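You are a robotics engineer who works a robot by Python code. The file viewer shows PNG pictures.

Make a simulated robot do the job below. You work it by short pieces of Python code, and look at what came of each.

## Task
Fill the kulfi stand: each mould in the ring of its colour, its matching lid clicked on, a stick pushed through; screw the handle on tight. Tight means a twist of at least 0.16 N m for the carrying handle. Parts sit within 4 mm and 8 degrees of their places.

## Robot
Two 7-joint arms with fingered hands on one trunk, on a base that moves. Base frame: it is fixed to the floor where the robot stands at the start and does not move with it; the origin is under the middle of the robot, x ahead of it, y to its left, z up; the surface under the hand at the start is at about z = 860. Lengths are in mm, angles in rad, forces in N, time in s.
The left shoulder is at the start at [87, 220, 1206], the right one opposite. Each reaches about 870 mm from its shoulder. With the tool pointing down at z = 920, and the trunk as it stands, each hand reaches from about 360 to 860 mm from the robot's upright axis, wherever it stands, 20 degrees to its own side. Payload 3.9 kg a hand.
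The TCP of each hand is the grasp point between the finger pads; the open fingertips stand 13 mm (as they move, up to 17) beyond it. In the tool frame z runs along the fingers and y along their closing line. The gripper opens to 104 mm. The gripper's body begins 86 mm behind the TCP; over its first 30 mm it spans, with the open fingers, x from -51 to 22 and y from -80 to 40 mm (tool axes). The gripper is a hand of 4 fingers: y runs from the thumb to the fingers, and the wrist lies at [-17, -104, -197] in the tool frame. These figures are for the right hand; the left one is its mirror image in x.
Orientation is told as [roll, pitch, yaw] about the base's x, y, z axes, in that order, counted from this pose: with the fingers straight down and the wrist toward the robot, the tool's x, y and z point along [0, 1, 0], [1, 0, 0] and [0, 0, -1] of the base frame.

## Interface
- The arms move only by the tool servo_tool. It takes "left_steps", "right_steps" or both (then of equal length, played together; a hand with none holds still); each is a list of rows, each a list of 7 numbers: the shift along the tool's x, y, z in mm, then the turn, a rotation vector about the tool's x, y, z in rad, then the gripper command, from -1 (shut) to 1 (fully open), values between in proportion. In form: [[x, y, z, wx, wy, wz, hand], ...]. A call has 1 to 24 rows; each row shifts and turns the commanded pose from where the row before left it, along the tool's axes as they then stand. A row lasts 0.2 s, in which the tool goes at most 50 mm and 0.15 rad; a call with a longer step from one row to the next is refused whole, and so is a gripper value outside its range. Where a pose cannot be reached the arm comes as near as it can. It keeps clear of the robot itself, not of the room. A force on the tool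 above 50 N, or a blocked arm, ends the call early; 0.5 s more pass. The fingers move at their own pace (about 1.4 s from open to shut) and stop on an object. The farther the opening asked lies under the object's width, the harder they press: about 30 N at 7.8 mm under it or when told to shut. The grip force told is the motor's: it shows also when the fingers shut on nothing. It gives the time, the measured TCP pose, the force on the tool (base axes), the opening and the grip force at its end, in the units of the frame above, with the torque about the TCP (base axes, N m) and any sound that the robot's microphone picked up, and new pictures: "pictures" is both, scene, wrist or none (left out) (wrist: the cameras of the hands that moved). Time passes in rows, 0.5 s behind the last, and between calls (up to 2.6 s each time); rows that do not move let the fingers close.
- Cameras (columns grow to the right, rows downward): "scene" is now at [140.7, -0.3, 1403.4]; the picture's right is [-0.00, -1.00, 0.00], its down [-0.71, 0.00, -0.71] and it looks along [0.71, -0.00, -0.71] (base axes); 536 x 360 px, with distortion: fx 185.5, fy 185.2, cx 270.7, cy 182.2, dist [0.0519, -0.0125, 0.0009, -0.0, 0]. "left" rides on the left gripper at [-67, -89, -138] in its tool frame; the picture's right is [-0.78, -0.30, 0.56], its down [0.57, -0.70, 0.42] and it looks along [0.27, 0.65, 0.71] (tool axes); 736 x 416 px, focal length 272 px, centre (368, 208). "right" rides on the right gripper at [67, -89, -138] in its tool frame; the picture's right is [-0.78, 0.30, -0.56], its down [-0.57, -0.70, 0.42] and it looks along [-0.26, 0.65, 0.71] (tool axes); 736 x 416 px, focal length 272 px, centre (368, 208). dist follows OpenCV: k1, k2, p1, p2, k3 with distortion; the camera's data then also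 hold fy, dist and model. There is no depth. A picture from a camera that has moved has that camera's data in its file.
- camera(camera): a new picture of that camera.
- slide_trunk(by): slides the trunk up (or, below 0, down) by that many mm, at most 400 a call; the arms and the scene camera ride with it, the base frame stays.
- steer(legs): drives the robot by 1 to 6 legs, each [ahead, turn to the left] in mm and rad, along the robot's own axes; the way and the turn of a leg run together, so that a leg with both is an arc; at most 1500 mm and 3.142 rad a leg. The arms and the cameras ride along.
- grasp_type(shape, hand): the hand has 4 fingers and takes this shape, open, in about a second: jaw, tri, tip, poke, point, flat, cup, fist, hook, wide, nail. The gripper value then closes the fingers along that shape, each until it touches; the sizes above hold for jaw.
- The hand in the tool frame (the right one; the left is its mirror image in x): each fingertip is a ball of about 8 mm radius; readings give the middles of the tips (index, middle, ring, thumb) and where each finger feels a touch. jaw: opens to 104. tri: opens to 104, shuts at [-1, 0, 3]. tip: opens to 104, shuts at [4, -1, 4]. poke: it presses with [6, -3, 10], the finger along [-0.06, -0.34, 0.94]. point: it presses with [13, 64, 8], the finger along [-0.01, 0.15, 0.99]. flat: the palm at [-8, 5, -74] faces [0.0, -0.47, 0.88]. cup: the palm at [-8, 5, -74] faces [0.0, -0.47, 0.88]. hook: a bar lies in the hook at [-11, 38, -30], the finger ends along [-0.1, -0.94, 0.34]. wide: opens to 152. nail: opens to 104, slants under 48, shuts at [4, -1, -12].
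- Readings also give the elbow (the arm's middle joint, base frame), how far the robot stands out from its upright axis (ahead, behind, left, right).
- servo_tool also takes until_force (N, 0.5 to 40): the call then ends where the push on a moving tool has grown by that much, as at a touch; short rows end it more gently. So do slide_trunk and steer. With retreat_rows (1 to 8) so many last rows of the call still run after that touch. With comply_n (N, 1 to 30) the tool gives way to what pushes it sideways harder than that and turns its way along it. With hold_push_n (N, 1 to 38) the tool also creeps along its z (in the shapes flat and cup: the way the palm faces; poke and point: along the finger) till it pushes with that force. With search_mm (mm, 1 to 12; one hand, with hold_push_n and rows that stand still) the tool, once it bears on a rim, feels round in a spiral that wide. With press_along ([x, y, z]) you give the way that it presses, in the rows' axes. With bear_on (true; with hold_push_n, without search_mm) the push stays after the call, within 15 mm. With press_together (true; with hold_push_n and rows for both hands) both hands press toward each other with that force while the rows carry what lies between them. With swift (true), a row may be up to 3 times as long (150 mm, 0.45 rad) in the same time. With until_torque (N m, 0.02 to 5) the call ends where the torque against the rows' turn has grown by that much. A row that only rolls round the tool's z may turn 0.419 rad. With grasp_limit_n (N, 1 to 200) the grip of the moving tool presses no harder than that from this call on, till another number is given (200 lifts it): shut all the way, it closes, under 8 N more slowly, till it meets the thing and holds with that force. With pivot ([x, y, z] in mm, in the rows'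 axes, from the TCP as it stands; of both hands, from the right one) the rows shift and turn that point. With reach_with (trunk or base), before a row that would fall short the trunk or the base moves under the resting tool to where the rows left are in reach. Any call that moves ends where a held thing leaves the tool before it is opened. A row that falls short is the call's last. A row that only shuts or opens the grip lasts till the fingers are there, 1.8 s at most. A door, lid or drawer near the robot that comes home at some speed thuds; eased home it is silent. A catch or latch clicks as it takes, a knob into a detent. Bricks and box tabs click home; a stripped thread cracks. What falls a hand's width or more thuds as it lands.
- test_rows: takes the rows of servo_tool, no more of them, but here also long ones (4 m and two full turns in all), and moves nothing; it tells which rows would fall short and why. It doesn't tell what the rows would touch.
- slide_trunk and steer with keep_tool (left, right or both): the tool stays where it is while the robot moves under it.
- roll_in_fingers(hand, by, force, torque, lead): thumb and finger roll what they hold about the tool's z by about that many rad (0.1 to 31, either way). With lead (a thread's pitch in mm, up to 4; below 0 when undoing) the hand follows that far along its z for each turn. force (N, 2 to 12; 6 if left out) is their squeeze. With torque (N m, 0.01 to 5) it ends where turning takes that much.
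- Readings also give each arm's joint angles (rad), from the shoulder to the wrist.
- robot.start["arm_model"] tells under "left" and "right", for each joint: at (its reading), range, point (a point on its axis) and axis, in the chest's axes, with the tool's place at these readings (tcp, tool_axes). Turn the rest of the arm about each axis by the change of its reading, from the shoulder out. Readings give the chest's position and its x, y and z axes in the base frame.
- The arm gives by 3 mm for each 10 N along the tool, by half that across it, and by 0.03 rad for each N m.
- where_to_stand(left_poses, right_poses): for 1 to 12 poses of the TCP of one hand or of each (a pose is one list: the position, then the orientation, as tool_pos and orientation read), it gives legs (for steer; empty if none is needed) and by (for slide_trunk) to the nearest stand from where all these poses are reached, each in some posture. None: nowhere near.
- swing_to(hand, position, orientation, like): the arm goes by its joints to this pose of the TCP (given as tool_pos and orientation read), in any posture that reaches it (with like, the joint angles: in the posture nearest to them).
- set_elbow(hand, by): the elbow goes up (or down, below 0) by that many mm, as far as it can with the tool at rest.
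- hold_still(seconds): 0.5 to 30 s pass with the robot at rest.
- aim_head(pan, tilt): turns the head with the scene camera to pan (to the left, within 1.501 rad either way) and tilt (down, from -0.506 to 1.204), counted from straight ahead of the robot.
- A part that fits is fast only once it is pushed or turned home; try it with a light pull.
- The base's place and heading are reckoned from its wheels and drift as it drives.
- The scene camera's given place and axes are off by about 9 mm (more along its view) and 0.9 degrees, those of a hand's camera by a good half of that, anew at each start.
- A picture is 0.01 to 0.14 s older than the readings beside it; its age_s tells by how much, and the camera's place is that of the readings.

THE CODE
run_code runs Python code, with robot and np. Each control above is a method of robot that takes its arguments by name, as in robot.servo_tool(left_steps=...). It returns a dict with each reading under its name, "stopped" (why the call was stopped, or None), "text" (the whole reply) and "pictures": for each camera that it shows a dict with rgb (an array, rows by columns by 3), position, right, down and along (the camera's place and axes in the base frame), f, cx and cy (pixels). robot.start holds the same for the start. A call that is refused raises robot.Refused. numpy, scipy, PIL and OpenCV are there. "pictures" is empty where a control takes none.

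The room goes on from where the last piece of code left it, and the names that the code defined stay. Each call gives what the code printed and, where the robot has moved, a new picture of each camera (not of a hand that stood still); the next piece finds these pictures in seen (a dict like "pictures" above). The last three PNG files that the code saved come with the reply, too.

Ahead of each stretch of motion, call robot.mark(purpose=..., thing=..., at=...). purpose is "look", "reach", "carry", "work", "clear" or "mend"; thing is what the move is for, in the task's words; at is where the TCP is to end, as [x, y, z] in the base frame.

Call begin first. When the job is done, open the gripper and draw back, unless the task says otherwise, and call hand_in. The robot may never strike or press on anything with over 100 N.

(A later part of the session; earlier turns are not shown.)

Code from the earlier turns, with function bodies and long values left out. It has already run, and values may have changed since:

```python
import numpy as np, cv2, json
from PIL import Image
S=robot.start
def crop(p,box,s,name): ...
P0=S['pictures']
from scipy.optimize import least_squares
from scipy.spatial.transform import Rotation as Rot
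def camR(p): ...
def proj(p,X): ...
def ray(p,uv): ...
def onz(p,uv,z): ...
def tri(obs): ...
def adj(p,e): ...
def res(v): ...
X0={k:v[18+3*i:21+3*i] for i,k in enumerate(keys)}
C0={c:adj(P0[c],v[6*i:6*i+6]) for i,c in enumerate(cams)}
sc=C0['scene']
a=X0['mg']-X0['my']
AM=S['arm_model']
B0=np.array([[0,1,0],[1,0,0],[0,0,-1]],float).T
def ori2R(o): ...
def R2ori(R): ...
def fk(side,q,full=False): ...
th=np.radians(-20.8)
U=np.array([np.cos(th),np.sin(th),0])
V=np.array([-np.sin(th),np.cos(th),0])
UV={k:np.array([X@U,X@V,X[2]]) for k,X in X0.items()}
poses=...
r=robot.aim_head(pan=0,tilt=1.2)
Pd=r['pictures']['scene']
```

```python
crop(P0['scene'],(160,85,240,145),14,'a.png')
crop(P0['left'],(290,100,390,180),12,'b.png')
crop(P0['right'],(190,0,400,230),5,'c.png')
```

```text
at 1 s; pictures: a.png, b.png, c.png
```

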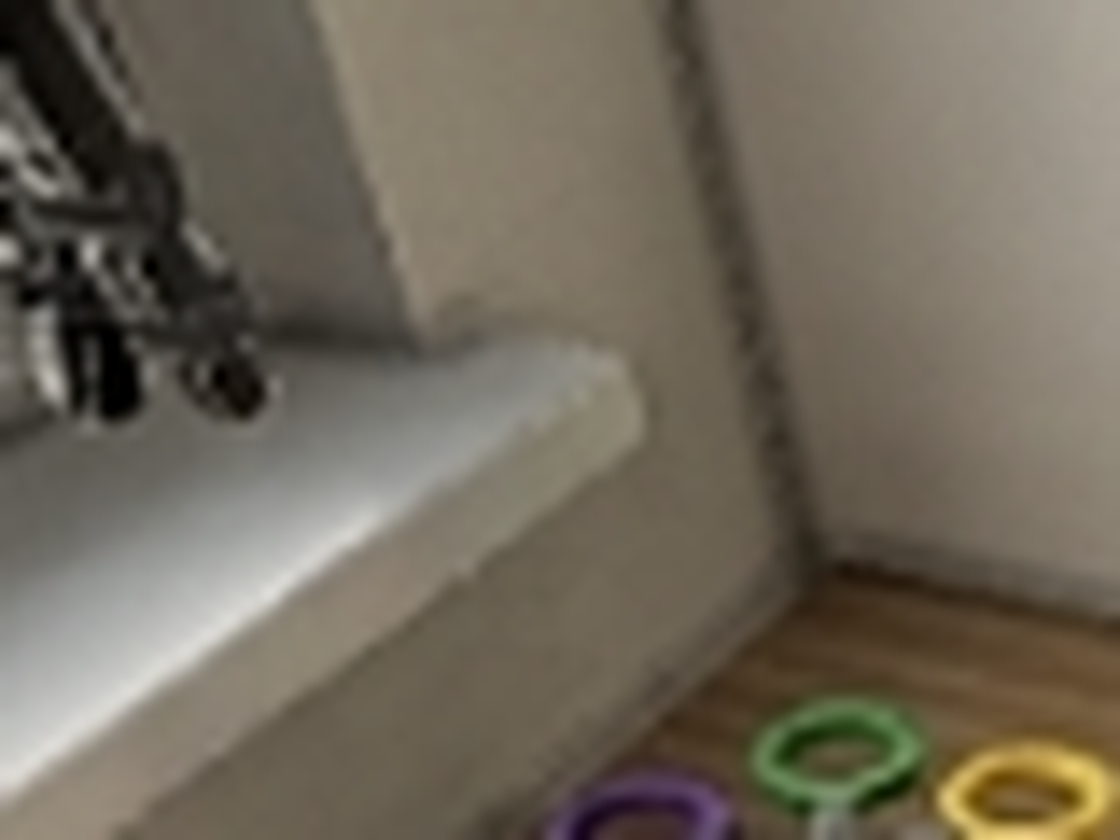

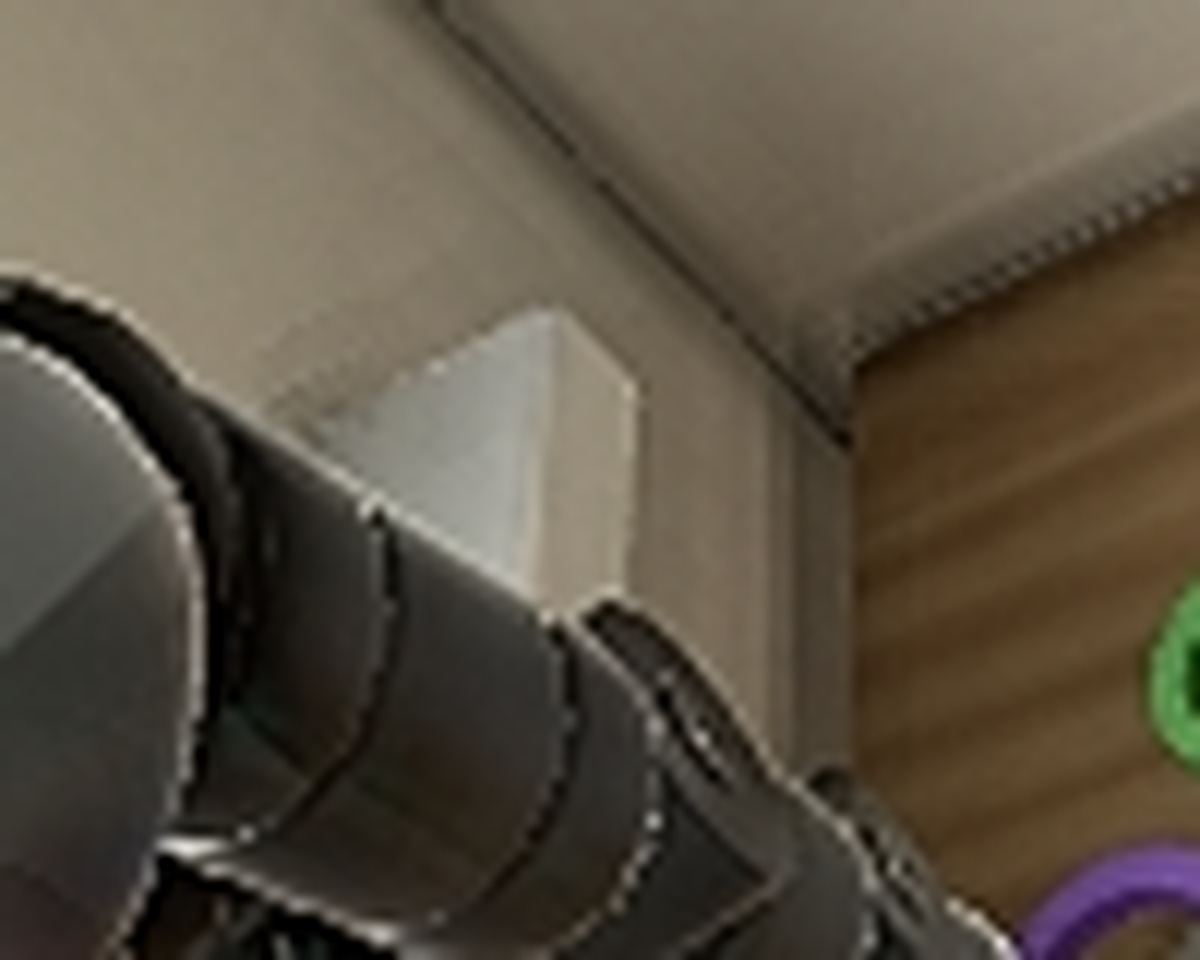

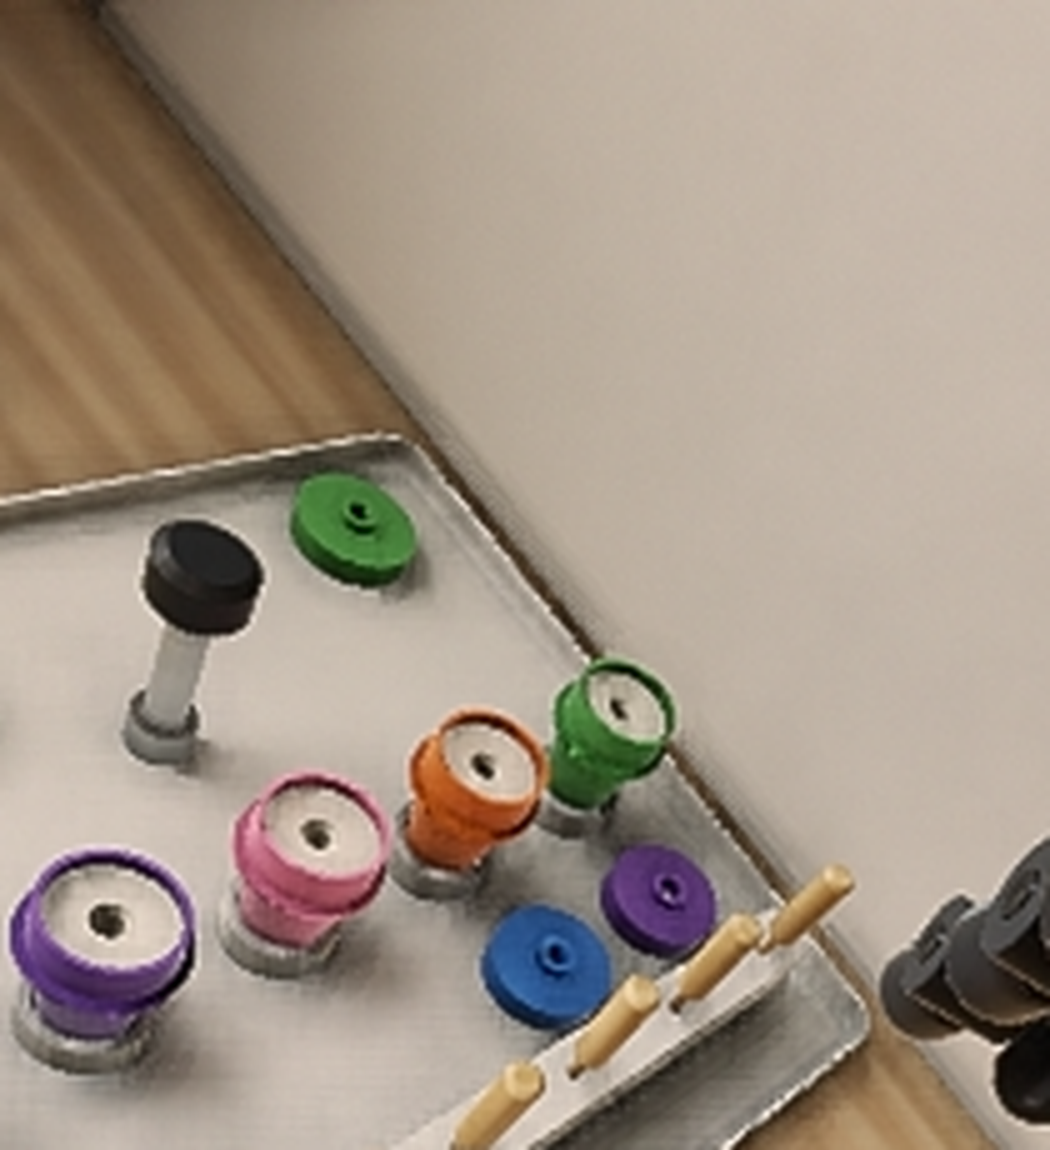

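```python
def tuv(X): return np.array([X@U,X@V,X[2]])
for n,a,b in [('sill top',(612,352),(556,312)),('sill bot',(645,425),(640,392)),('counter corner',(822,572),(856,368))]:
    X,e=tri([(C0['scene'],np.array([160+a[0]/14-.5,85+a[1]/14-.5])),(C0['left'],np.array([290+b[0]/12-.5,100+b[1]/12-.5]))]); print(n,tuv(X),e)
print(tuv(onz(C0['right'],(190+100/5,15/5),868)),tuv(onz(C0['right'],(190+990/5,1145/5),868)))
def Rz(a): return Rot.from_rotvec([0,0,a]).as_matrix()
def ik(side,T,A,q0,w=0.02):
    lo,hi=np.array(AM[side]['range']).T
    def f(q):
        t,a=fk(side,q); return np.r_[t-T,200*Rot.from_matrix(a@A.T).as_rotvec(),w*(q-q0)*10]
    s=least_squares(f,np.clip(q0,lo+.06,hi-.06),bounds=(lo+.05,hi-.05)); return s.x,np.linalg.norm(s.fun[:6])
qL=np.array(S['left_joint angles'])
def evalbase(u0,v0,hd,zc,items):
    out=[]
    for n,(u,v_,z,yaw) in items.items():
        T=Rz(-hd)@np.array([u-u0,v_-v0,z-zc]); A=Rz(yaw-hd)@B0
        q,e=ik('left',T,A,qL); _,_,pts,_=fk('left',q,True)
        el=Rz(hd)@pts[3]+[u0,v0,zc]
        out.append((n,round(e,1),round(np.linalg.norm(pts[5]-pts[1])),q.round(2),el.round()))
    return out
items={'mg':(889,167,925,.7),'lg':(887,306,878,.7),'s6':(895,61,950,.7),'lp':(891,107,878,.7),'lk':(524,45,878,0),'my':(541,167,925,.7),'rp':(698,551,930,0),'rp2':(698,551,930,.7),'rg':(758,517,930,.5),'top':(698,482,1050,0)}
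for base in [(55,100,-0.35,1197),(55,60,-0.5,1197)]:
    print(base)
    for o in evalbase(*base,items): print(o)
```

```text
sill top [ 813.24  611.42 1021.32] [[0.0, -0.1], [0.0, 0.2]]
sill bot [828.89 620.02 987.83] [[-0.1, 0.1], [-0.0, -0.3]]
counter corner [965.33 661.5  860.83] [[0.3, -0.4], [0.1, 1.1]]
[966.74 587.23 868.  ] [962.1  -69.64 868.  ]
(55, 100, -0.35, 1197)
('mg', np.float64(0.0), 613, array([ 1.15,  0.68, -1.09,  0.89,  0.69, -1.39,  1.55]), array([ 495.,  288., 1136.]))
('lg', np.float64(0.0), 600, array([ 0.91,  0.91, -0.97,  1.02,  0.66, -1.24,  1.46]), array([ 470.,  374., 1113.]))
('s6', np.float64(5.3), 643, array([ 1.53,  0.29, -1.98,  0.36,  1.56, -1.19,  1.55]), array([ 478.,  155., 1184.]))
('lp', np.float64(0.0), 642, array([ 1.31,  0.36, -1.5 ,  0.41,  1.02, -1.18,  1.57]), array([ 482.,  189., 1138.]))
('lk', np.float64(0.0), 330, array([ 0.61,  0.9 , -1.17,  2.32,  0.25, -1.71,  1.73]), array([ 421.,  410., 1051.]))
('my', np.float64(5.1), 310, array([ 0.78,  1.23, -1.14,  2.46,  0.73, -1.96,  2.37]), array([ 430.,  459., 1142.]))
('rp', np.float64(0.0), 487, array([ 0.53,  2.05, -1.21,  1.8 ,  1.59, -0.28,  0.51]), array([ 295.,  535., 1311.]))
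('rp2', np.float64(0.0), 461, array([ 0.46,  2.01, -1.12,  1.88,  0.97, -0.74,  1.69]), array([ 304.,  535., 1301.]))
('rg', np.float64(0.0), 502, array([ 0.33,  1.79, -0.81,  1.7 ,  1.02, -0.78,  1.36]), array([ 333.,  538., 1248.]))
('top', np.float64(0.0), 444, array([ 0.84,  2.21, -1.17,  1.99,  1.62, -0.61,  0.59]), array([ 255.,  531., 1340.]))
(55, 60, -0.5, 1197)
('mg', np.float64(0.0), 577, array([ 0.89,  1.03, -0.9 ,  1.2 ,  0.69, -1.43,  1.58]), array([ 503.,  302., 1130.]))
('lg', np.float64(0.0), 578, array([ 0.64,  1.2 , -0.8 ,  1.2 ,  0.73, -1.19,  1.48]), array([ 469.,  368., 1125.]))
('s6', np.float64(0.0), 605, array([ 1.12,  0.79, -1.03,  0.97,  0.7 , -1.5 ,  1.61]), array([ 521.,  214., 1144.]))
('lp', np.float64(0.0), 600, array([ 0.96,  0.84, -1.01,  1.01,  0.65, -1.38,  1.64]), array([ 510.,  246., 1113.]))
('lk', np.float64(0.0), 280, array([ 0.07,  0.97, -0.75,  2.46,  0.06, -1.7 ,  1.54]), array([ 368.,  401., 1019.]))
('my', np.float64(0.0), 266, array([-0.16,  0.03, -0.18,  2.38, -0.68, -1.96,  0.99]), array([209., 233., 907.]))
('rp', np.float64(0.0), 510, array([ 1.03,  2.19, -1.8 ,  1.65,  2.14, -0.31, -0.1 ]), array([ 313.,  470., 1316.]))
('rp2', np.float64(0.0), 474, array([ 0.6 ,  2.19, -1.53,  1.83,  1.01, -0.47,  1.7 ]), array([ 326.,  457., 1334.]))
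('rg', np.float64(0.0), 508, array([ 0.46,  2.05, -1.27,  1.68,  1.17, -0.45,  1.4 ]), array([ 358.,  455., 1308.]))
('top', np.float64(0.0), 460, array([ 1.07,  2.41, -1.51,  1.92,  1.82, -0.58,  0.29]), array([ 256.,  467., 1343.]))
at 1 s; pictures: none, as the robot has not moved
```

```python
items={'mg':(889,167,925,.6),'mg-':(889,167,925,-.6),'lg':(887,306,875,0),'s6':(895,61,950,0),'s6-':(895,61,950,-.5),'lp':(891,107,875,0),'lk':(524,45,875,0),'lk-':(524,45,875,-.6),'my':(541,167,925,.6),'my-':(541,167,925,-.6),'my0':(541,167,925,0),'rp':(698,551,930,0),'rp2':(698,551,930,.5),'rg':(758,517,930,.5),'top':(698,482,1050,0),'top2':(698,482,1030,1.2),'top3':(698,482,1030,-.6)}
for base in [(62,24,-0.25,1197),(62,24,-0.35,1197)]:
    print(base)
    for o in evalbase(*base,items): print(o)
```

```text
(62, 24, -0.25, 1197)
('mg', np.float64(0.0), 605, array([ 1.11,  0.72, -1.05,  0.97,  0.68, -1.3 ,  1.4 ]), array([ 476.,  272., 1132.]))
('mg-', np.float64(0.0), 618, array([ 1.01,  0.81, -0.73,  0.92,  1.28, -0.97, -0.19]), array([ 466.,  306., 1129.]))
('lg', np.float64(0.0), 607, array([ 0.84,  0.97, -0.83,  1.  ,  0.99, -0.83,  0.5 ]), array([ 435.,  361., 1113.]))
('s6', np.float64(0.0), 607, array([ 1.17,  0.65, -1.01,  0.97,  0.81, -1.07,  0.88]), array([ 483.,  247., 1140.]))
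('s6-', np.float64(0.0), 619, array([ 1.16,  0.66, -0.88,  0.9 ,  1.13, -0.96,  0.15]), array([ 483.,  252., 1142.]))
('lp', np.float64(0.0), 608, array([ 1.03,  0.68, -1.01,  0.96,  0.77, -0.93,  0.87]), array([ 469.,  269., 1107.]))
('lk', np.float64(0.0), 304, array([ 0.49,  1.03, -1.11,  2.4 ,  0.21, -1.59,  1.63]), array([ 368.,  406., 1060.]))
('lk-', np.float64(0.0), 304, array([ 0.33,  1.2 , -0.92,  2.43,  0.37, -1.1 ,  1.01]), array([ 334.,  448., 1086.]))
('my', np.float64(4.8), 289, array([ 0.15,  0.97, -0.6 ,  2.46,  0.24, -1.96,  1.73]), array([ 302.,  427., 1026.]))
('my-', np.float64(0.0), 308, array([-0.9 ,  1.91,  0.38,  2.46,  0.66, -0.52,  1.08]), array([ 272.,  485., 1283.]))
('my0', np.float64(0.0), 269, array([-0.16,  0.16, -0.21,  2.46, -0.15, -1.69,  0.41]), array([175., 267., 910.]))
('rp', np.float64(0.0), 535, array([ 0.4 ,  1.89, -0.93,  1.53,  1.92, -0.44,  0.05]), array([ 284.,  485., 1274.]))
('rp2', np.float64(0.0), 507, array([ 0.39,  1.91, -0.99,  1.68,  1.15, -0.55,  1.21]), array([ 281.,  486., 1277.]))
('rg', np.float64(0.0), 540, array([ 0.32,  1.59, -0.62,  1.49,  1.05, -0.84,  1.05]), array([ 313.,  485., 1197.]))
('top', np.float64(0.0), 487, array([ 0.78,  2.08, -1.06,  1.79,  1.78, -0.65,  0.31]), array([ 250.,  478., 1322.]))
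('top2', np.float64(0.0), 482, array([ 0.55,  1.78, -0.71,  1.8 ,  1.11, -1.47,  1.8 ]), array([ 306.,  481., 1259.]))
('top3', np.float64(0.0), 543, array([ 0.62,  1.92, -0.83,  1.44,  2.37, -0.9 , -0.75]), array([ 284.,  480., 1291.]))
(62, 24, -0.35, 1197)
('mg', np.float64(0.0), 586, array([ 0.98,  0.9 , -0.96,  1.14,  0.67, -1.34,  1.43]), array([ 485.,  289., 1128.]))
('mg-', np.float64(0.0), 601, array([ 0.87,  0.98, -0.66,  1.09,  1.29, -0.96, -0.13]), array([ 470.,  324., 1125.]))
('lg', np.float64(0.0), 593, array([ 0.69,  1.13, -0.74,  1.13,  1.01, -0.82,  0.55]), array([ 437.,  373., 1118.]))
('s6', np.float64(0.0), 587, array([ 1.05,  0.83, -0.94,  1.15,  0.79, -1.12,  0.93]), array([ 494.,  265., 1134.]))
('s6-', np.float64(0.0), 600, array([ 1.03,  0.85, -0.82,  1.09,  1.11, -0.98,  0.23]), array([ 492.,  273., 1135.]))
('lp', np.float64(0.0), 589, array([ 0.9 ,  0.85, -0.93,  1.12,  0.74, -0.97,  0.92]), array([ 477.,  287., 1103.]))
('lk', np.float64(0.0), 285, array([ 0.29,  1.09, -0.96,  2.46,  0.16, -1.6 ,  1.62]), array([ 368.,  406., 1056.]))
('lk-', np.float64(0.0), 291, array([-0.13,  0.83, -0.48,  2.46,  0.28, -1.28,  0.64]), array([266., 405., 991.]))
('my', np.float64(0.0), 270, array([-0.13,  0.26, -0.29,  2.41, -0.43, -1.96,  1.04]), array([215., 275., 914.]))
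('my-', np.float64(0.0), 272, array([ 0.02,  2.27, -0.77,  2.46, -0.09, -0.21,  1.95]), array([ 303.,  422., 1369.]))
('my0', np.float64(4.7), 254, array([-0.14, -0.35,  0.01,  2.46, -0.44, -1.64, -0.04]), array([166., 118., 924.]))
('rp', np.float64(0.0), 530, array([ 0.63,  2.01, -1.3 ,  1.54,  2.2 , -0.37, -0.16]), array([ 307.,  461., 1301.]))
('rp2', np.float64(0.0), 500, array([ 0.47,  2.05, -1.26,  1.72,  1.17, -0.4 ,  1.29]), array([ 302.,  460., 1309.]))
('rg', np.float64(0.0), 530, array([ 0.34,  1.84, -0.92,  1.56,  1.19, -0.61,  1.18]), array([ 333.,  463., 1261.]))
('top', np.float64(0.0), 480, array([ 0.93,  2.22, -1.3 ,  1.82,  1.87, -0.61,  0.24]), array([ 255.,  459., 1336.]))
('top2', np.float64(0.0), 469, array([ 0.62,  2.03, -0.96,  1.87,  1.24, -1.29,  1.85]), array([ 309.,  456., 1312.]))
('top3', np.float64(0.0), 536, array([ 0.93,  2.07, -1.27,  1.46,  2.51, -0.88, -0.86]), array([ 295.,  460., 1313.]))
at 1 s; pictures: none, as the robot has not moved
```

```python
robot.mark(purpose="reach",thing="standing place in reach of the moulds and the kulfi stand",at=[650,-125,1184])
r=robot.steer(legs=[[58,0],[0,-0.61]]); print(r['stopped'])
r=robot.aim_head(pan=0.62,tilt=0.66); print(r['text'])
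st=r
P1={c:robot.camera(camera=c)['pictures'][c] for c in ['scene','left','right']}
```

```text
None
t: 5.9
left_tool_pos: [651.2, -125.2, 1183.7]
left_orientation: [0.0, 0.0, -0.611]
left_ft_force: [0.4, 0.6, -0.1]
left_ft_torque: [0.0, 0.0, 0.01]
left_finger_gap: 103.6
left_grasp_force: 0.1
left_shape: jaw
left_fingertips: [[-12.3, 60.0, 2.5], [11.2, 60.0, 3.4], [35.7, 60.2, 0.1], [-0.3, -60.0, 0.9]]
left_joint angles: [0.983, 1.365, -0.466, 2.14, 1.285, -1.578, 0.927]
left_elbow: [516.8, 257.0, 1218.7]
right_tool_pos: [389.2, -527.8, 1171.6]
right_orientation: [0.0, 0.001, -0.61]
right_ft_force: [0.7, -0.2, 0.4]
right_ft_torque: [-0.04, 0.02, 0.02]
right_finger_gap: 103.7
right_grasp_force: 0.0
right_shape: jaw
right_fingertips: [[11.6, 58.8, 2.8], [-11.8, 60.8, 3.4], [-35.0, 59.8, -0.1], [-0.2, -60.2, 1.1]]
right_joint angles: [1.011, 1.297, -0.412, 1.733, -1.88, 1.56, -2.59]
right_elbow: [-11.9, -524.1, 1214.1]
trunk travel left (down, up): [-650.0, 290.0]
robot x, y, heading: [61.3, -0.4, -0.61]
stands out: [651.0, 235.0, 547.0, 540.0]
chest position: [57.8, 1.0, 1198.8]
chest axes: [[0.8193, -0.5734, -0.0002], [0.5734, 0.8193, 0.0], [0.0001, -0.0001, 1.0]]
head pan, tilt: [0.618, 0.661]
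at 6 s; pictures: scene, right, left
```

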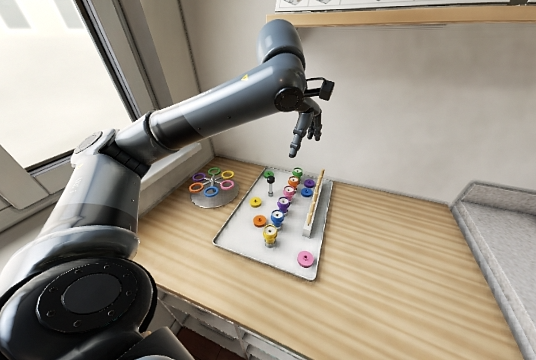

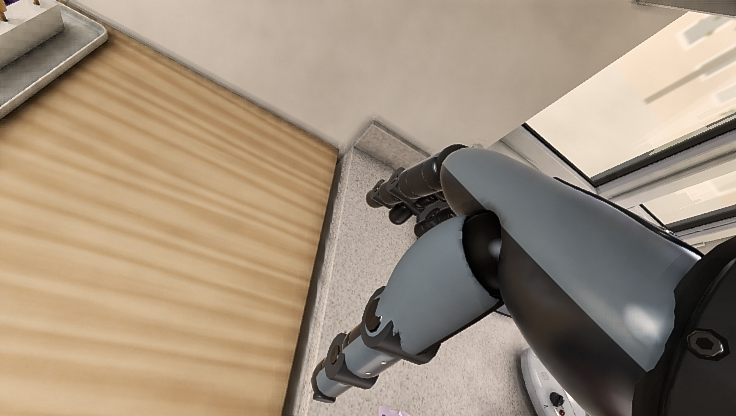

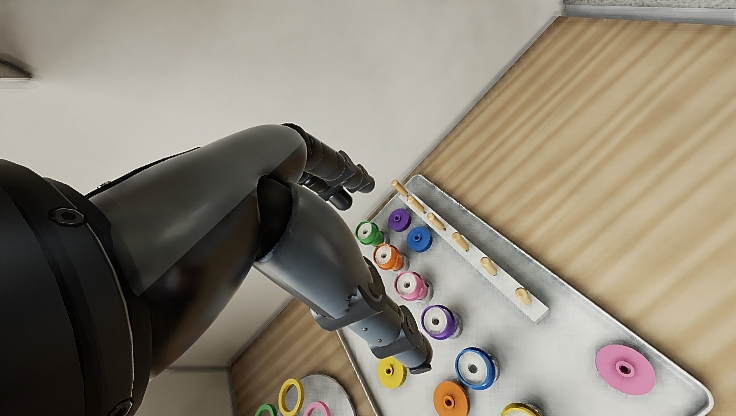

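```python
crop(P1['left'],(340,165,680,416),5,'a.png')
crop(P0['left'],(560,100,736,230),9,'b.png')
crop(P0['right'],(40,160,240,380),7,'c.png')
for c in P1: print(c,{a:b for a,b in P1[c].items() if a!='rgb'})
```

```text
scene {'position': array([ 195.6,  -28.1, 1414.9]), 'right': array([ 0.01, -1.  , -0.  ]), 'down': array([-0.61, -0.  , -0.79]), 'along': array([ 0.79,  0.01, -0.61]), 'f': 185.5, 'cx': 270.7, 'cy': 182.2, 'fy': 185.2, 'dist': array([ 0.05, -0.01,  0.  , -0.  ,  0.  ]), 'model': 'radial', 'age_s': 0.103}
left {'position': array([ 540. , -128.1, 1323. ]), 'right': array([-0.69, -0.47, -0.56]), 'down': array([-0.25,  0.87, -0.42]), 'along': array([ 0.68, -0.15, -0.71]), 'f': 271.6, 'cx': 368.0, 'cy': 208.0, 'age_s': 0.125}
right {'position': array([ 355.2, -420.3, 1309.7]), 'right': array([-0.2 , -0.81,  0.56]), 'down': array([-0.9 , -0.07, -0.42]), 'along': array([ 0.38, -0.59, -0.71]), 'f': 271.6, 'cx': 368.0, 'cy': 208.0, 'age_s': 0.11}
at 6 s; pictures: a.png, b.png, c.png
```

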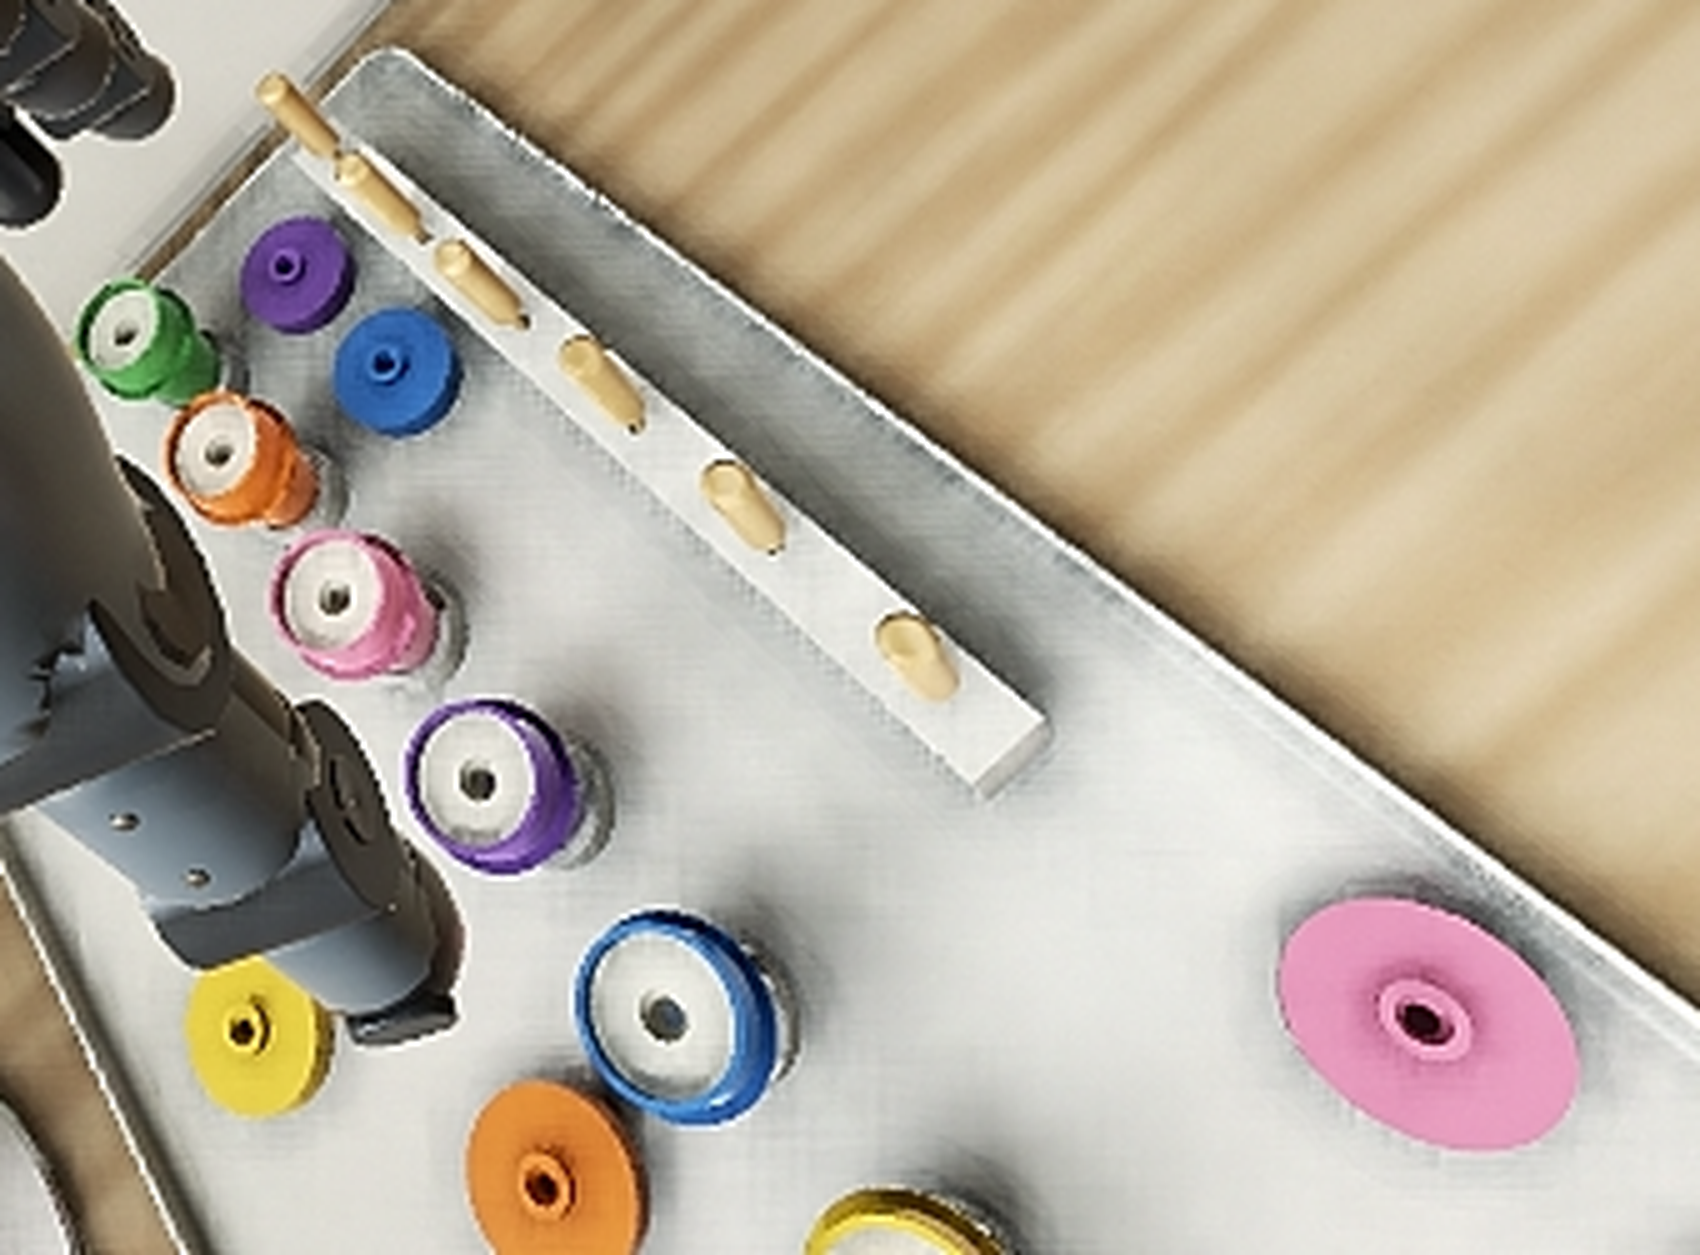

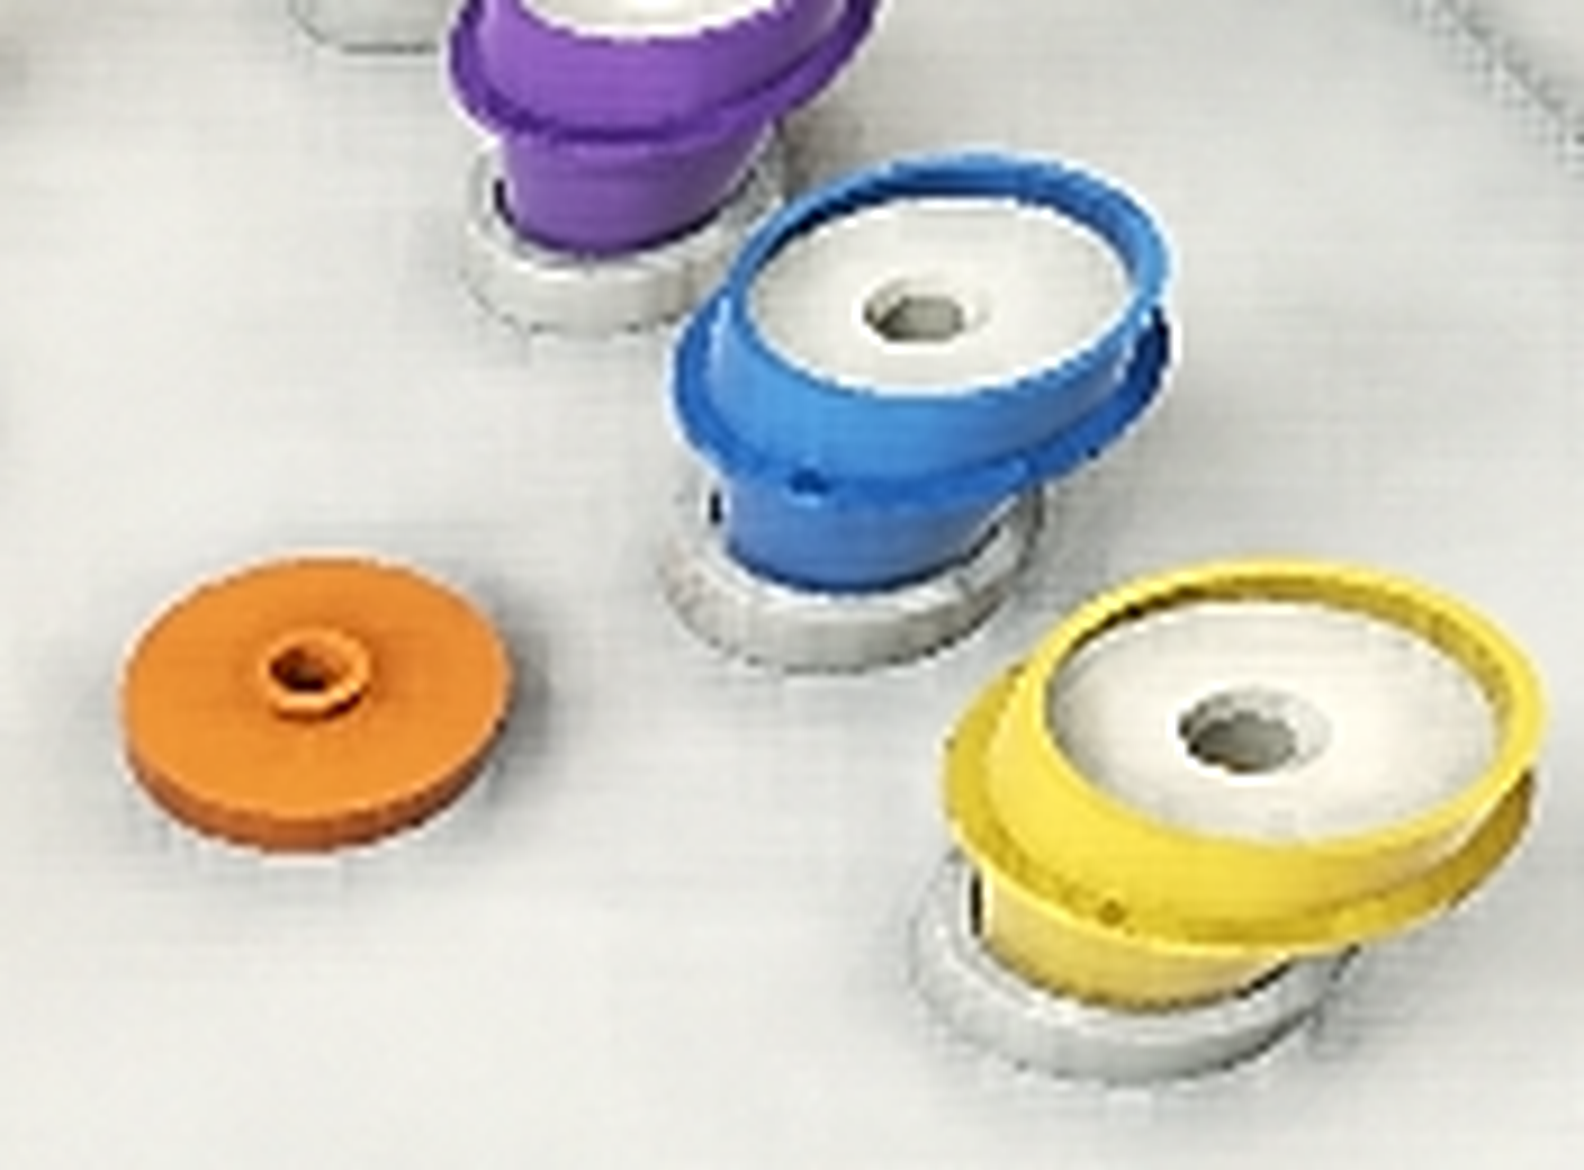

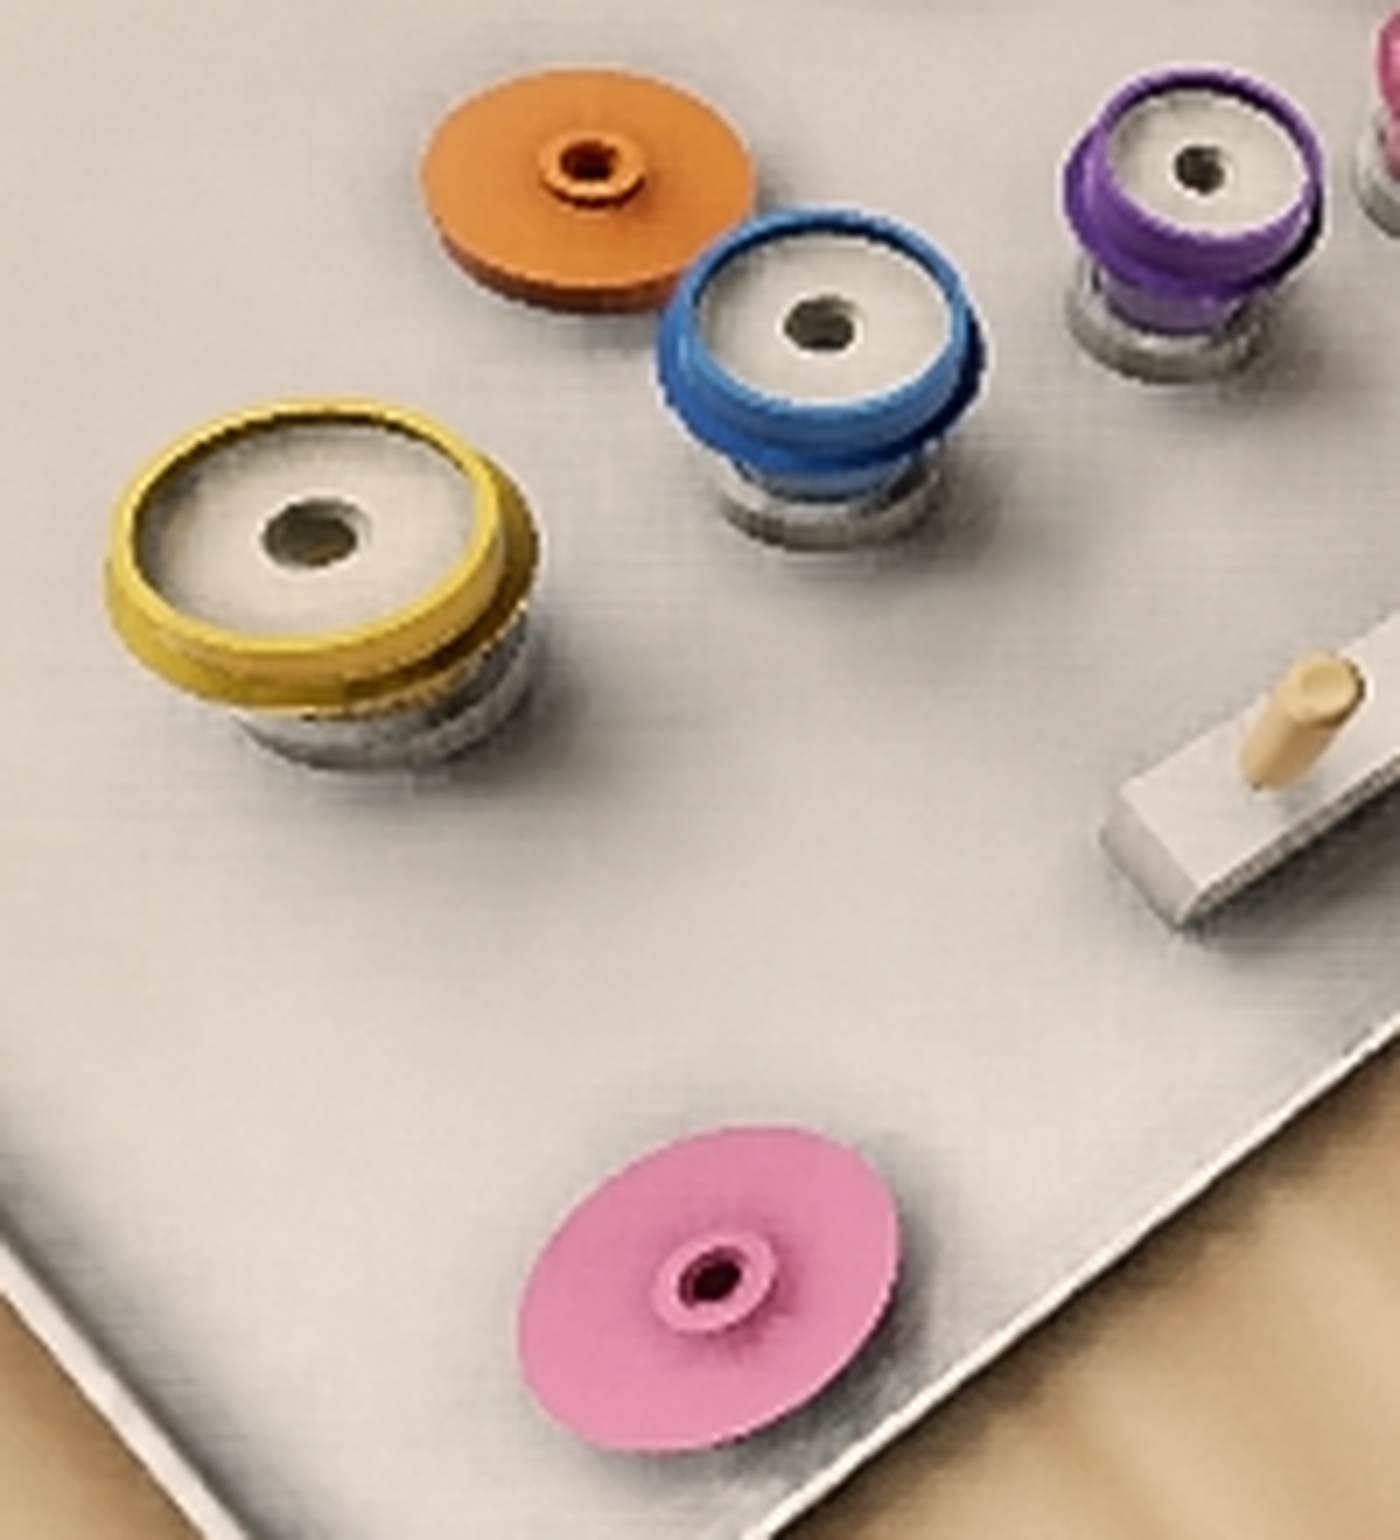

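```python
from scipy.ndimage import map_coordinates, gaussian_filter
from PIL import ImageDraw
def lab(p):
    if 'lab' not in p:
        p['lab']=cv2.cvtColor(p['rgb'].astype(np.float32)/255,cv2.COLOR_RGB2Lab)
    return p['lab']
def basis(n):
    n=np.array(n,float); n/=np.linalg.norm(n); a=np.cross([0,1,0],n); a/=np.linalg.norm(a); return a,np.cross(n,a),n
def circ(c,r,n=(0,0,1),N=72):
    a,b,n=basis(n); t=np.arange(N)*2*np.pi/N
    d=np.outer(np.cos(t),a)+np.outer(np.sin(t),b); return np.array(c)+r*d,d
def show(p,box,s,name,curves=(),pts=()):
    box=[int(round(b)) for b in box]
    im=Image.fromarray(p['rgb']).crop(box); im=im.resize((im.width*s,im.height*s),Image.BICUBIC); d=ImageDraw.Draw(im)
    f=lambda uv:[((u+.5-box[0])*s,(v+.5-box[1])*s) for u,v in uv]
    for c in curves:
        for u,v in f(proj(p,c)): d.ellipse([u-1,v-1,u+1,v+1],fill=(255,0,0))
    for P_ in pts:
        for u,v in f(P_): d.ellipse([u-1.2,v-1.2,u+1.2,v+1.2],fill=(0,255,255))
    if name: im.save(name)
    return im
def around(p,X,w,h=None):
    u,v=proj(p,X)[0]; h=h or w; return (u-w,v-h,u+w,v+h)
# dims from clicks (left start picture, crop (560,100) x9)
cl=lambda x,y:np.array([560+x/9-.5,100+y/9-.5])
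p=C0['left']
def rad(pts,c,z): return [round(float(np.linalg.norm((onz(p,cl(*q),z)-c)[:2])),1) for q in pts]
c=X0['my']
for z in [931,934,936]: print('rim',z,rad([(1300,560),(1547,700),(1030,680),(1320,865)],c,z))
for z in [912,915,918,921]: print('flange',z,rad([(943,780),(1050,920),(1270,950),(1535,780)],c,z))
c=X0['lo']
for z in [878,880,882]: print('lid',z,rad([(330,555),(122,700),(513,680),(320,822)],c,z))
for z in [868,870,872]: print('lidb',z,rad([(320,852),(170,810),(460,790)],c,z))
```

```text
rim 931 [24.3, 23.0, 18.4, 18.2]
rim 934 [22.4, 22.0, 18.3, 19.5]
rim 936 [21.1, 21.3, 18.3, 20.4]
flange 912 [21.6, 20.1, 19.9, 26.8]
flange 915 [21.8, 21.6, 21.2, 25.8]
flange 918 [22.2, 23.1, 22.5, 24.9]
flange 921 [22.7, 24.7, 23.8, 24.0]
lid 878 [25.6, 24.1, 24.3, 23.8]
lid 880 [24.4, 24.1, 24.1, 24.8]
lid 882 [23.1, 24.1, 24.0, 25.9]
lidb 868 [24.0, 23.5, 22.8]
lidb 870 [25.0, 24.2, 23.4]
lidb 872 [26.0, 24.9, 23.9]
at 6 s; pictures: none, as the robot has not moved
```

```python
LOG=[]
def upd(r):
    global st
    st=r; LOG.append({k:v for k,v in r.items() if k not in('pictures','text')}); return r
def pose(r=None,side='left'):
    r=r or st; return np.array(r[side+'_tool_pos'],float),ori2R(r[side+'_orientation'])
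def RY(psi): return Rz(th+psi)@B0          # fingers down, yaw psi against the counter
def gv(gap): return float(np.clip(gap/52-1,-1,1))
GR={'left':1.0,'right':1.0}
def brief(r=None):
    r=r or st; T,A=pose(r); o=np.array(r['left_orientation'])
    print('t',r['t'],'stop',r['stopped'],'| pos',T,'rp',o[:2].round(3).tolist(),'psi',round(o[2]-th,3),'| F',r['left_ft_force'],'T',r['left_ft_torque'],'| gap',r['left_finger_gap'],'grip',r['left_grasp_force'])
    print('   tips',r['left_fingertips'],'q',r['left_joint angles'],'elb',tuv(np.array(r['left_elbow'])).round(),'chest',r['chest position'][2])
    for k in r:
        if k not in S and k!='arm_model': print('   ',k,':',r[k])
def plan(wps,start=None,v=42,w=0.14,acc=22,blend=25,vend=8,side='left'):
    """wps: list of (pos,R or None,grip or None). Rounded corners, eased ends. Returns poses per row."""
    T0,A0=start or pose(side=side); P=[T0];Rs=[A0];G=[GR[side]]
    for p_,R_1,g in wps:
        P.append(np.array(p_,float)); Rs.append(Rs[-1] if R_1 is None else R_1); G.append(G[-1] if g is None else g)
    D=[];  # dense samples: pos, rotvec against A0 (unwrapped yaw is small enough), grip
    rv=[Rot.from_matrix(R@A0.T).as_rotvec() for R in Rs]
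    K=np.array([np.r_[P[i],rv[i]*v/w,G[i]] for i in range(len(P))])
    L_=[max(np.linalg.norm(K[i+1,:3]-K[i,:3]),np.linalg.norm(K[i+1,3:6]-K[i,3:6]),1e-6) for i in range(len(K)-1)]
    D=[K[0]]
    for i in range(1,len(K)-1):
        b=blend[i-1] if isinstance(blend,(list,tuple)) else blend
        a0=K[i]+(K[i-1]-K[i])*min(b/L_[i-1],.5 if i>1 else .9); a1=K[i]+(K[i+1]-K[i])*min(b/L_[i],.5 if i<len(K)-2 else .9)
        for t in np.linspace(0,1,15): D.append((1-t)**2*a0+2*t*(1-t)*K[i]+t*t*a1)
    D.append(K[-1]); D=np.array(D)
    s=np.r_[0,np.cumsum(np.maximum(np.linalg.norm(np.diff(D[:,:3],axis=0),axis=1),np.linalg.norm(np.diff(D[:,3:6],axis=0),axis=1))+1e-9)]
    for n in range(1,60):
        stp=np.array([min(v,acc*(i+.8),vend+acc*.6*(n-1-i)) for i in range(n)])
        if stp.sum()>=s[-1]: break
    ss=np.cumsum(stp)*s[-1]/stp.sum()
    out=[]
    for x in ss:
        k=np.array([np.interp(x,s,D[:,j]) for j in range(7)])
        out.append((k[:3],Rot.from_rotvec(k[3:6]*w/v).as_matrix()@A0,float(k[6])))
    return (T0,A0),out
def torows(start,ps):
    T,A=start; rows=[]
    for p_,R,g in ps:
        rows.append([float(x) for x in np.r_[A.T@(p_-T),Rot.from_matrix(A.T@R).as_rotvec(),np.clip(g,-1,1)]]); T,A=p_,R
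    return rows
VIEWS=[]
def keep(r,tag):
    if 'left' in r['pictures']:
        p=r['pictures']['left']; p['tool']=pose(r); p['tag']=tag; p['st']={k:v for k,v in r.items() if k not in('pictures','text')}; VIEWS.append(p); return p
def run(rows,side='left',**kw):
    r=upd(robot.servo_tool(**{side+'_steps':rows},**kw)); GR[side]=rows[-1][6]; return r
def go(wps,pl={},test=False,**kw):
    s0,ps=plan(wps,**pl); rows=torows(s0,ps)
    if test: print(len(rows),robot.test_rows(left_steps=rows[:24])['text']); return
    while rows:
        n=len(rows) if len(rows)<=24 else (len(rows)+1)//2
        r=run(rows[:n],**kw); rows=rows[n:]
        if r['stopped']: print('STOPPED',r['stopped']); break
    return r
def snap(tag):
    r=robot.camera(camera='left'); 
    if 'left_tool_pos' not in r: r={**st,'pictures':r['pictures']}
    return keep(r,tag)
keep({**st,'pictures':{'left':P1['left']}},'after drive')
hover=X0['my']+[0,0,85]
robot.mark(purpose="reach",thing="yellow mould",at=[float(x) for x in X0['my']])
r=upd(robot.grasp_type(shape='tri',hand='left')); brief()
go([(hover,RY(0.3),gv(62))],test=True)
go([(hover,RY(0.3),gv(62)),(X0['my'],RY(0.6),None)],test=True)
```

```text
t 6.8 stop None | pos [ 651.1 -125.1 1183.7] rp [0.0, 0.0] psi -0.248 | F [0.2, 0.5, 0.2] T [-0.01, 0.03, 0.0] | gap 103.7 grip 0.0
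   tips [[-12.3, 60.0, 2.5], [11.2, 60.0, 3.4], [29.6, -6.9, -48.2], [-0.3, -60.0, 0.9]] q [0.983, 1.365, -0.466, 2.14, 1.285, -1.578, 0.927] elb [ 392.  424. 1219.] chest 1198.8
8 left hand would fall short: row 6, 7, 8 (row 6: joint 4, 6 at its end (1 is at the shoulder); short by 25.0 mm and 0.07 rad; another posture of the arm reaches the last pose; with reach_with the robot looks for a place from which the rows are in reach)
left fingertips at the last pose, as now bent (base frame): [[624.0, -50.0, 1014.0], [626.0, -27.0, 1013.0], [561.0, -4.0, 1065.0], [506.0, -31.0, 1016.0]]
10 left hand would fall short: row 5, 6 (row 5: joint 4, 6 at its end (1 is at the shoulder); short by 5.0 mm and 0.017 rad; another posture of the arm reaches the last pose; with reach_with the robot looks for a place from which the rows are in reach)
left fingertips at the last pose, as now bent (base frame): [[626.0, -32.0, 929.0], [622.0, -10.0, 928.0], [552.0, -7.0, 980.0], [508.0, -49.0, 931.0]]
at 7 s; pictures: scene
```

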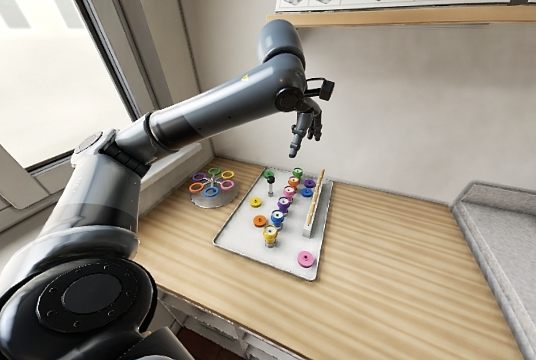

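```python
for psi in [0,-0.25,-0.6]:
    for h in [85,50]:
        print(psi,h); go([(X0['my']+[0,0,h],RY(psi),gv(56)),(X0['my'],None,None)],test=True)
```

```text
0 85
10 left hand would fall short: row 6 (row 6: joint 4, 6 at its end (1 is at the shoulder); short by 31.0 mm and 0.035 rad; another posture of the arm reaches the last pose; with reach_with the robot looks for a place from which the rows are in reach)
left fingertips at the last pose, as now bent (base frame): [[617.0, -67.0, 929.0], [626.0, -46.0, 928.0], [570.0, -4.0, 980.0], [510.0, -13.0, 931.0]]
0 50
9 every row is in reach
left fingertips at the last pose, as now bent (base frame): [[617.0, -67.0, 929.0], [626.0, -45.0, 928.0], [570.0, -4.0, 980.0], [510.0, -13.0, 931.0]]
-0.25 85
10 left hand would fall short: row 6, 7 (row 6: joint 1, 4 at its end (1 is at the shoulder); short by 22.0 mm and 0.0 rad; another posture of the arm reaches the last pose; with reach_with the robot looks for a place from which the rows are in reach)
left fingertips at the last pose, as now bent (base frame): [[607.0, -78.0, 929.0], [621.0, -60.0, 928.0], [577.0, -6.0, 980.0], [517.0, 0.0, 931.0]]
-0.25 50
9 every row is in reach
left fingertips at the last pose, as now bent (base frame): [[607.0, -78.0, 929.0], [621.0, -60.0, 928.0], [577.0, -6.0, 980.0], [517.0, 0.0, 931.0]]
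-0.6 85
10 every row is in reach
left fingertips at the last pose, as now bent (base frame): [[589.0, -90.0, 929.0], [609.0, -77.0, 928.0], [586.0, -12.0, 980.0], [531.0, 15.0, 931.0]]
-0.6 50
9 every row is in reach
left fingertips at the last pose, as now bent (base frame): [[589.0, -90.0, 929.0], [609.0, -77.0, 928.0], [586.0, -12.0, 980.0], [531.0, 15.0, 931.0]]
at 7 s; pictures: scene
```

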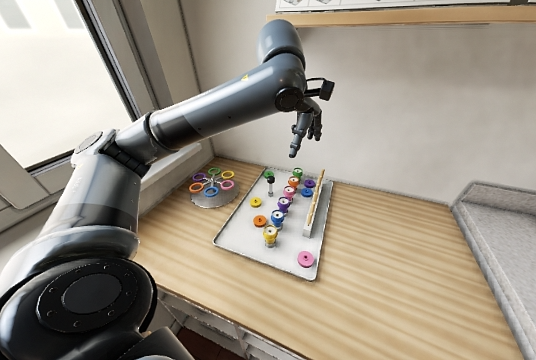

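```python
r=go([(X0['my']+[15,-8,110],RY(-0.55),gv(60)),(X0['my']+[0,0,60],None,None)],pictures='both'); brief(); p=keep(r,'over yellow')
crop(p,(200,80,736,416),3,'a.png')
```

```text
t 9.6 stop None | pos [566.8 -34.5 991.3] rp [-0.002, -0.001] psi -0.555 | F [0.2, 0.0, -0.8] T [-0.02, -0.02, 0.0] | gap 60.8 grip 0.1
   tips [[-10.0, 38.4, 4.5], [10.9, 38.2, 4.0], [30.2, -7.5, -54.2], [0.1, -39.0, 3.0]] q [-1.115, 1.796, 0.853, 2.512, 1.04, -0.7, 0.836] elb [ 238.  490. 1281.] chest 1200.6
    left joints allow a turn about the tool's z of : [2.443, 0.0]
at 10 s; pictures: scene, left, a.png
```

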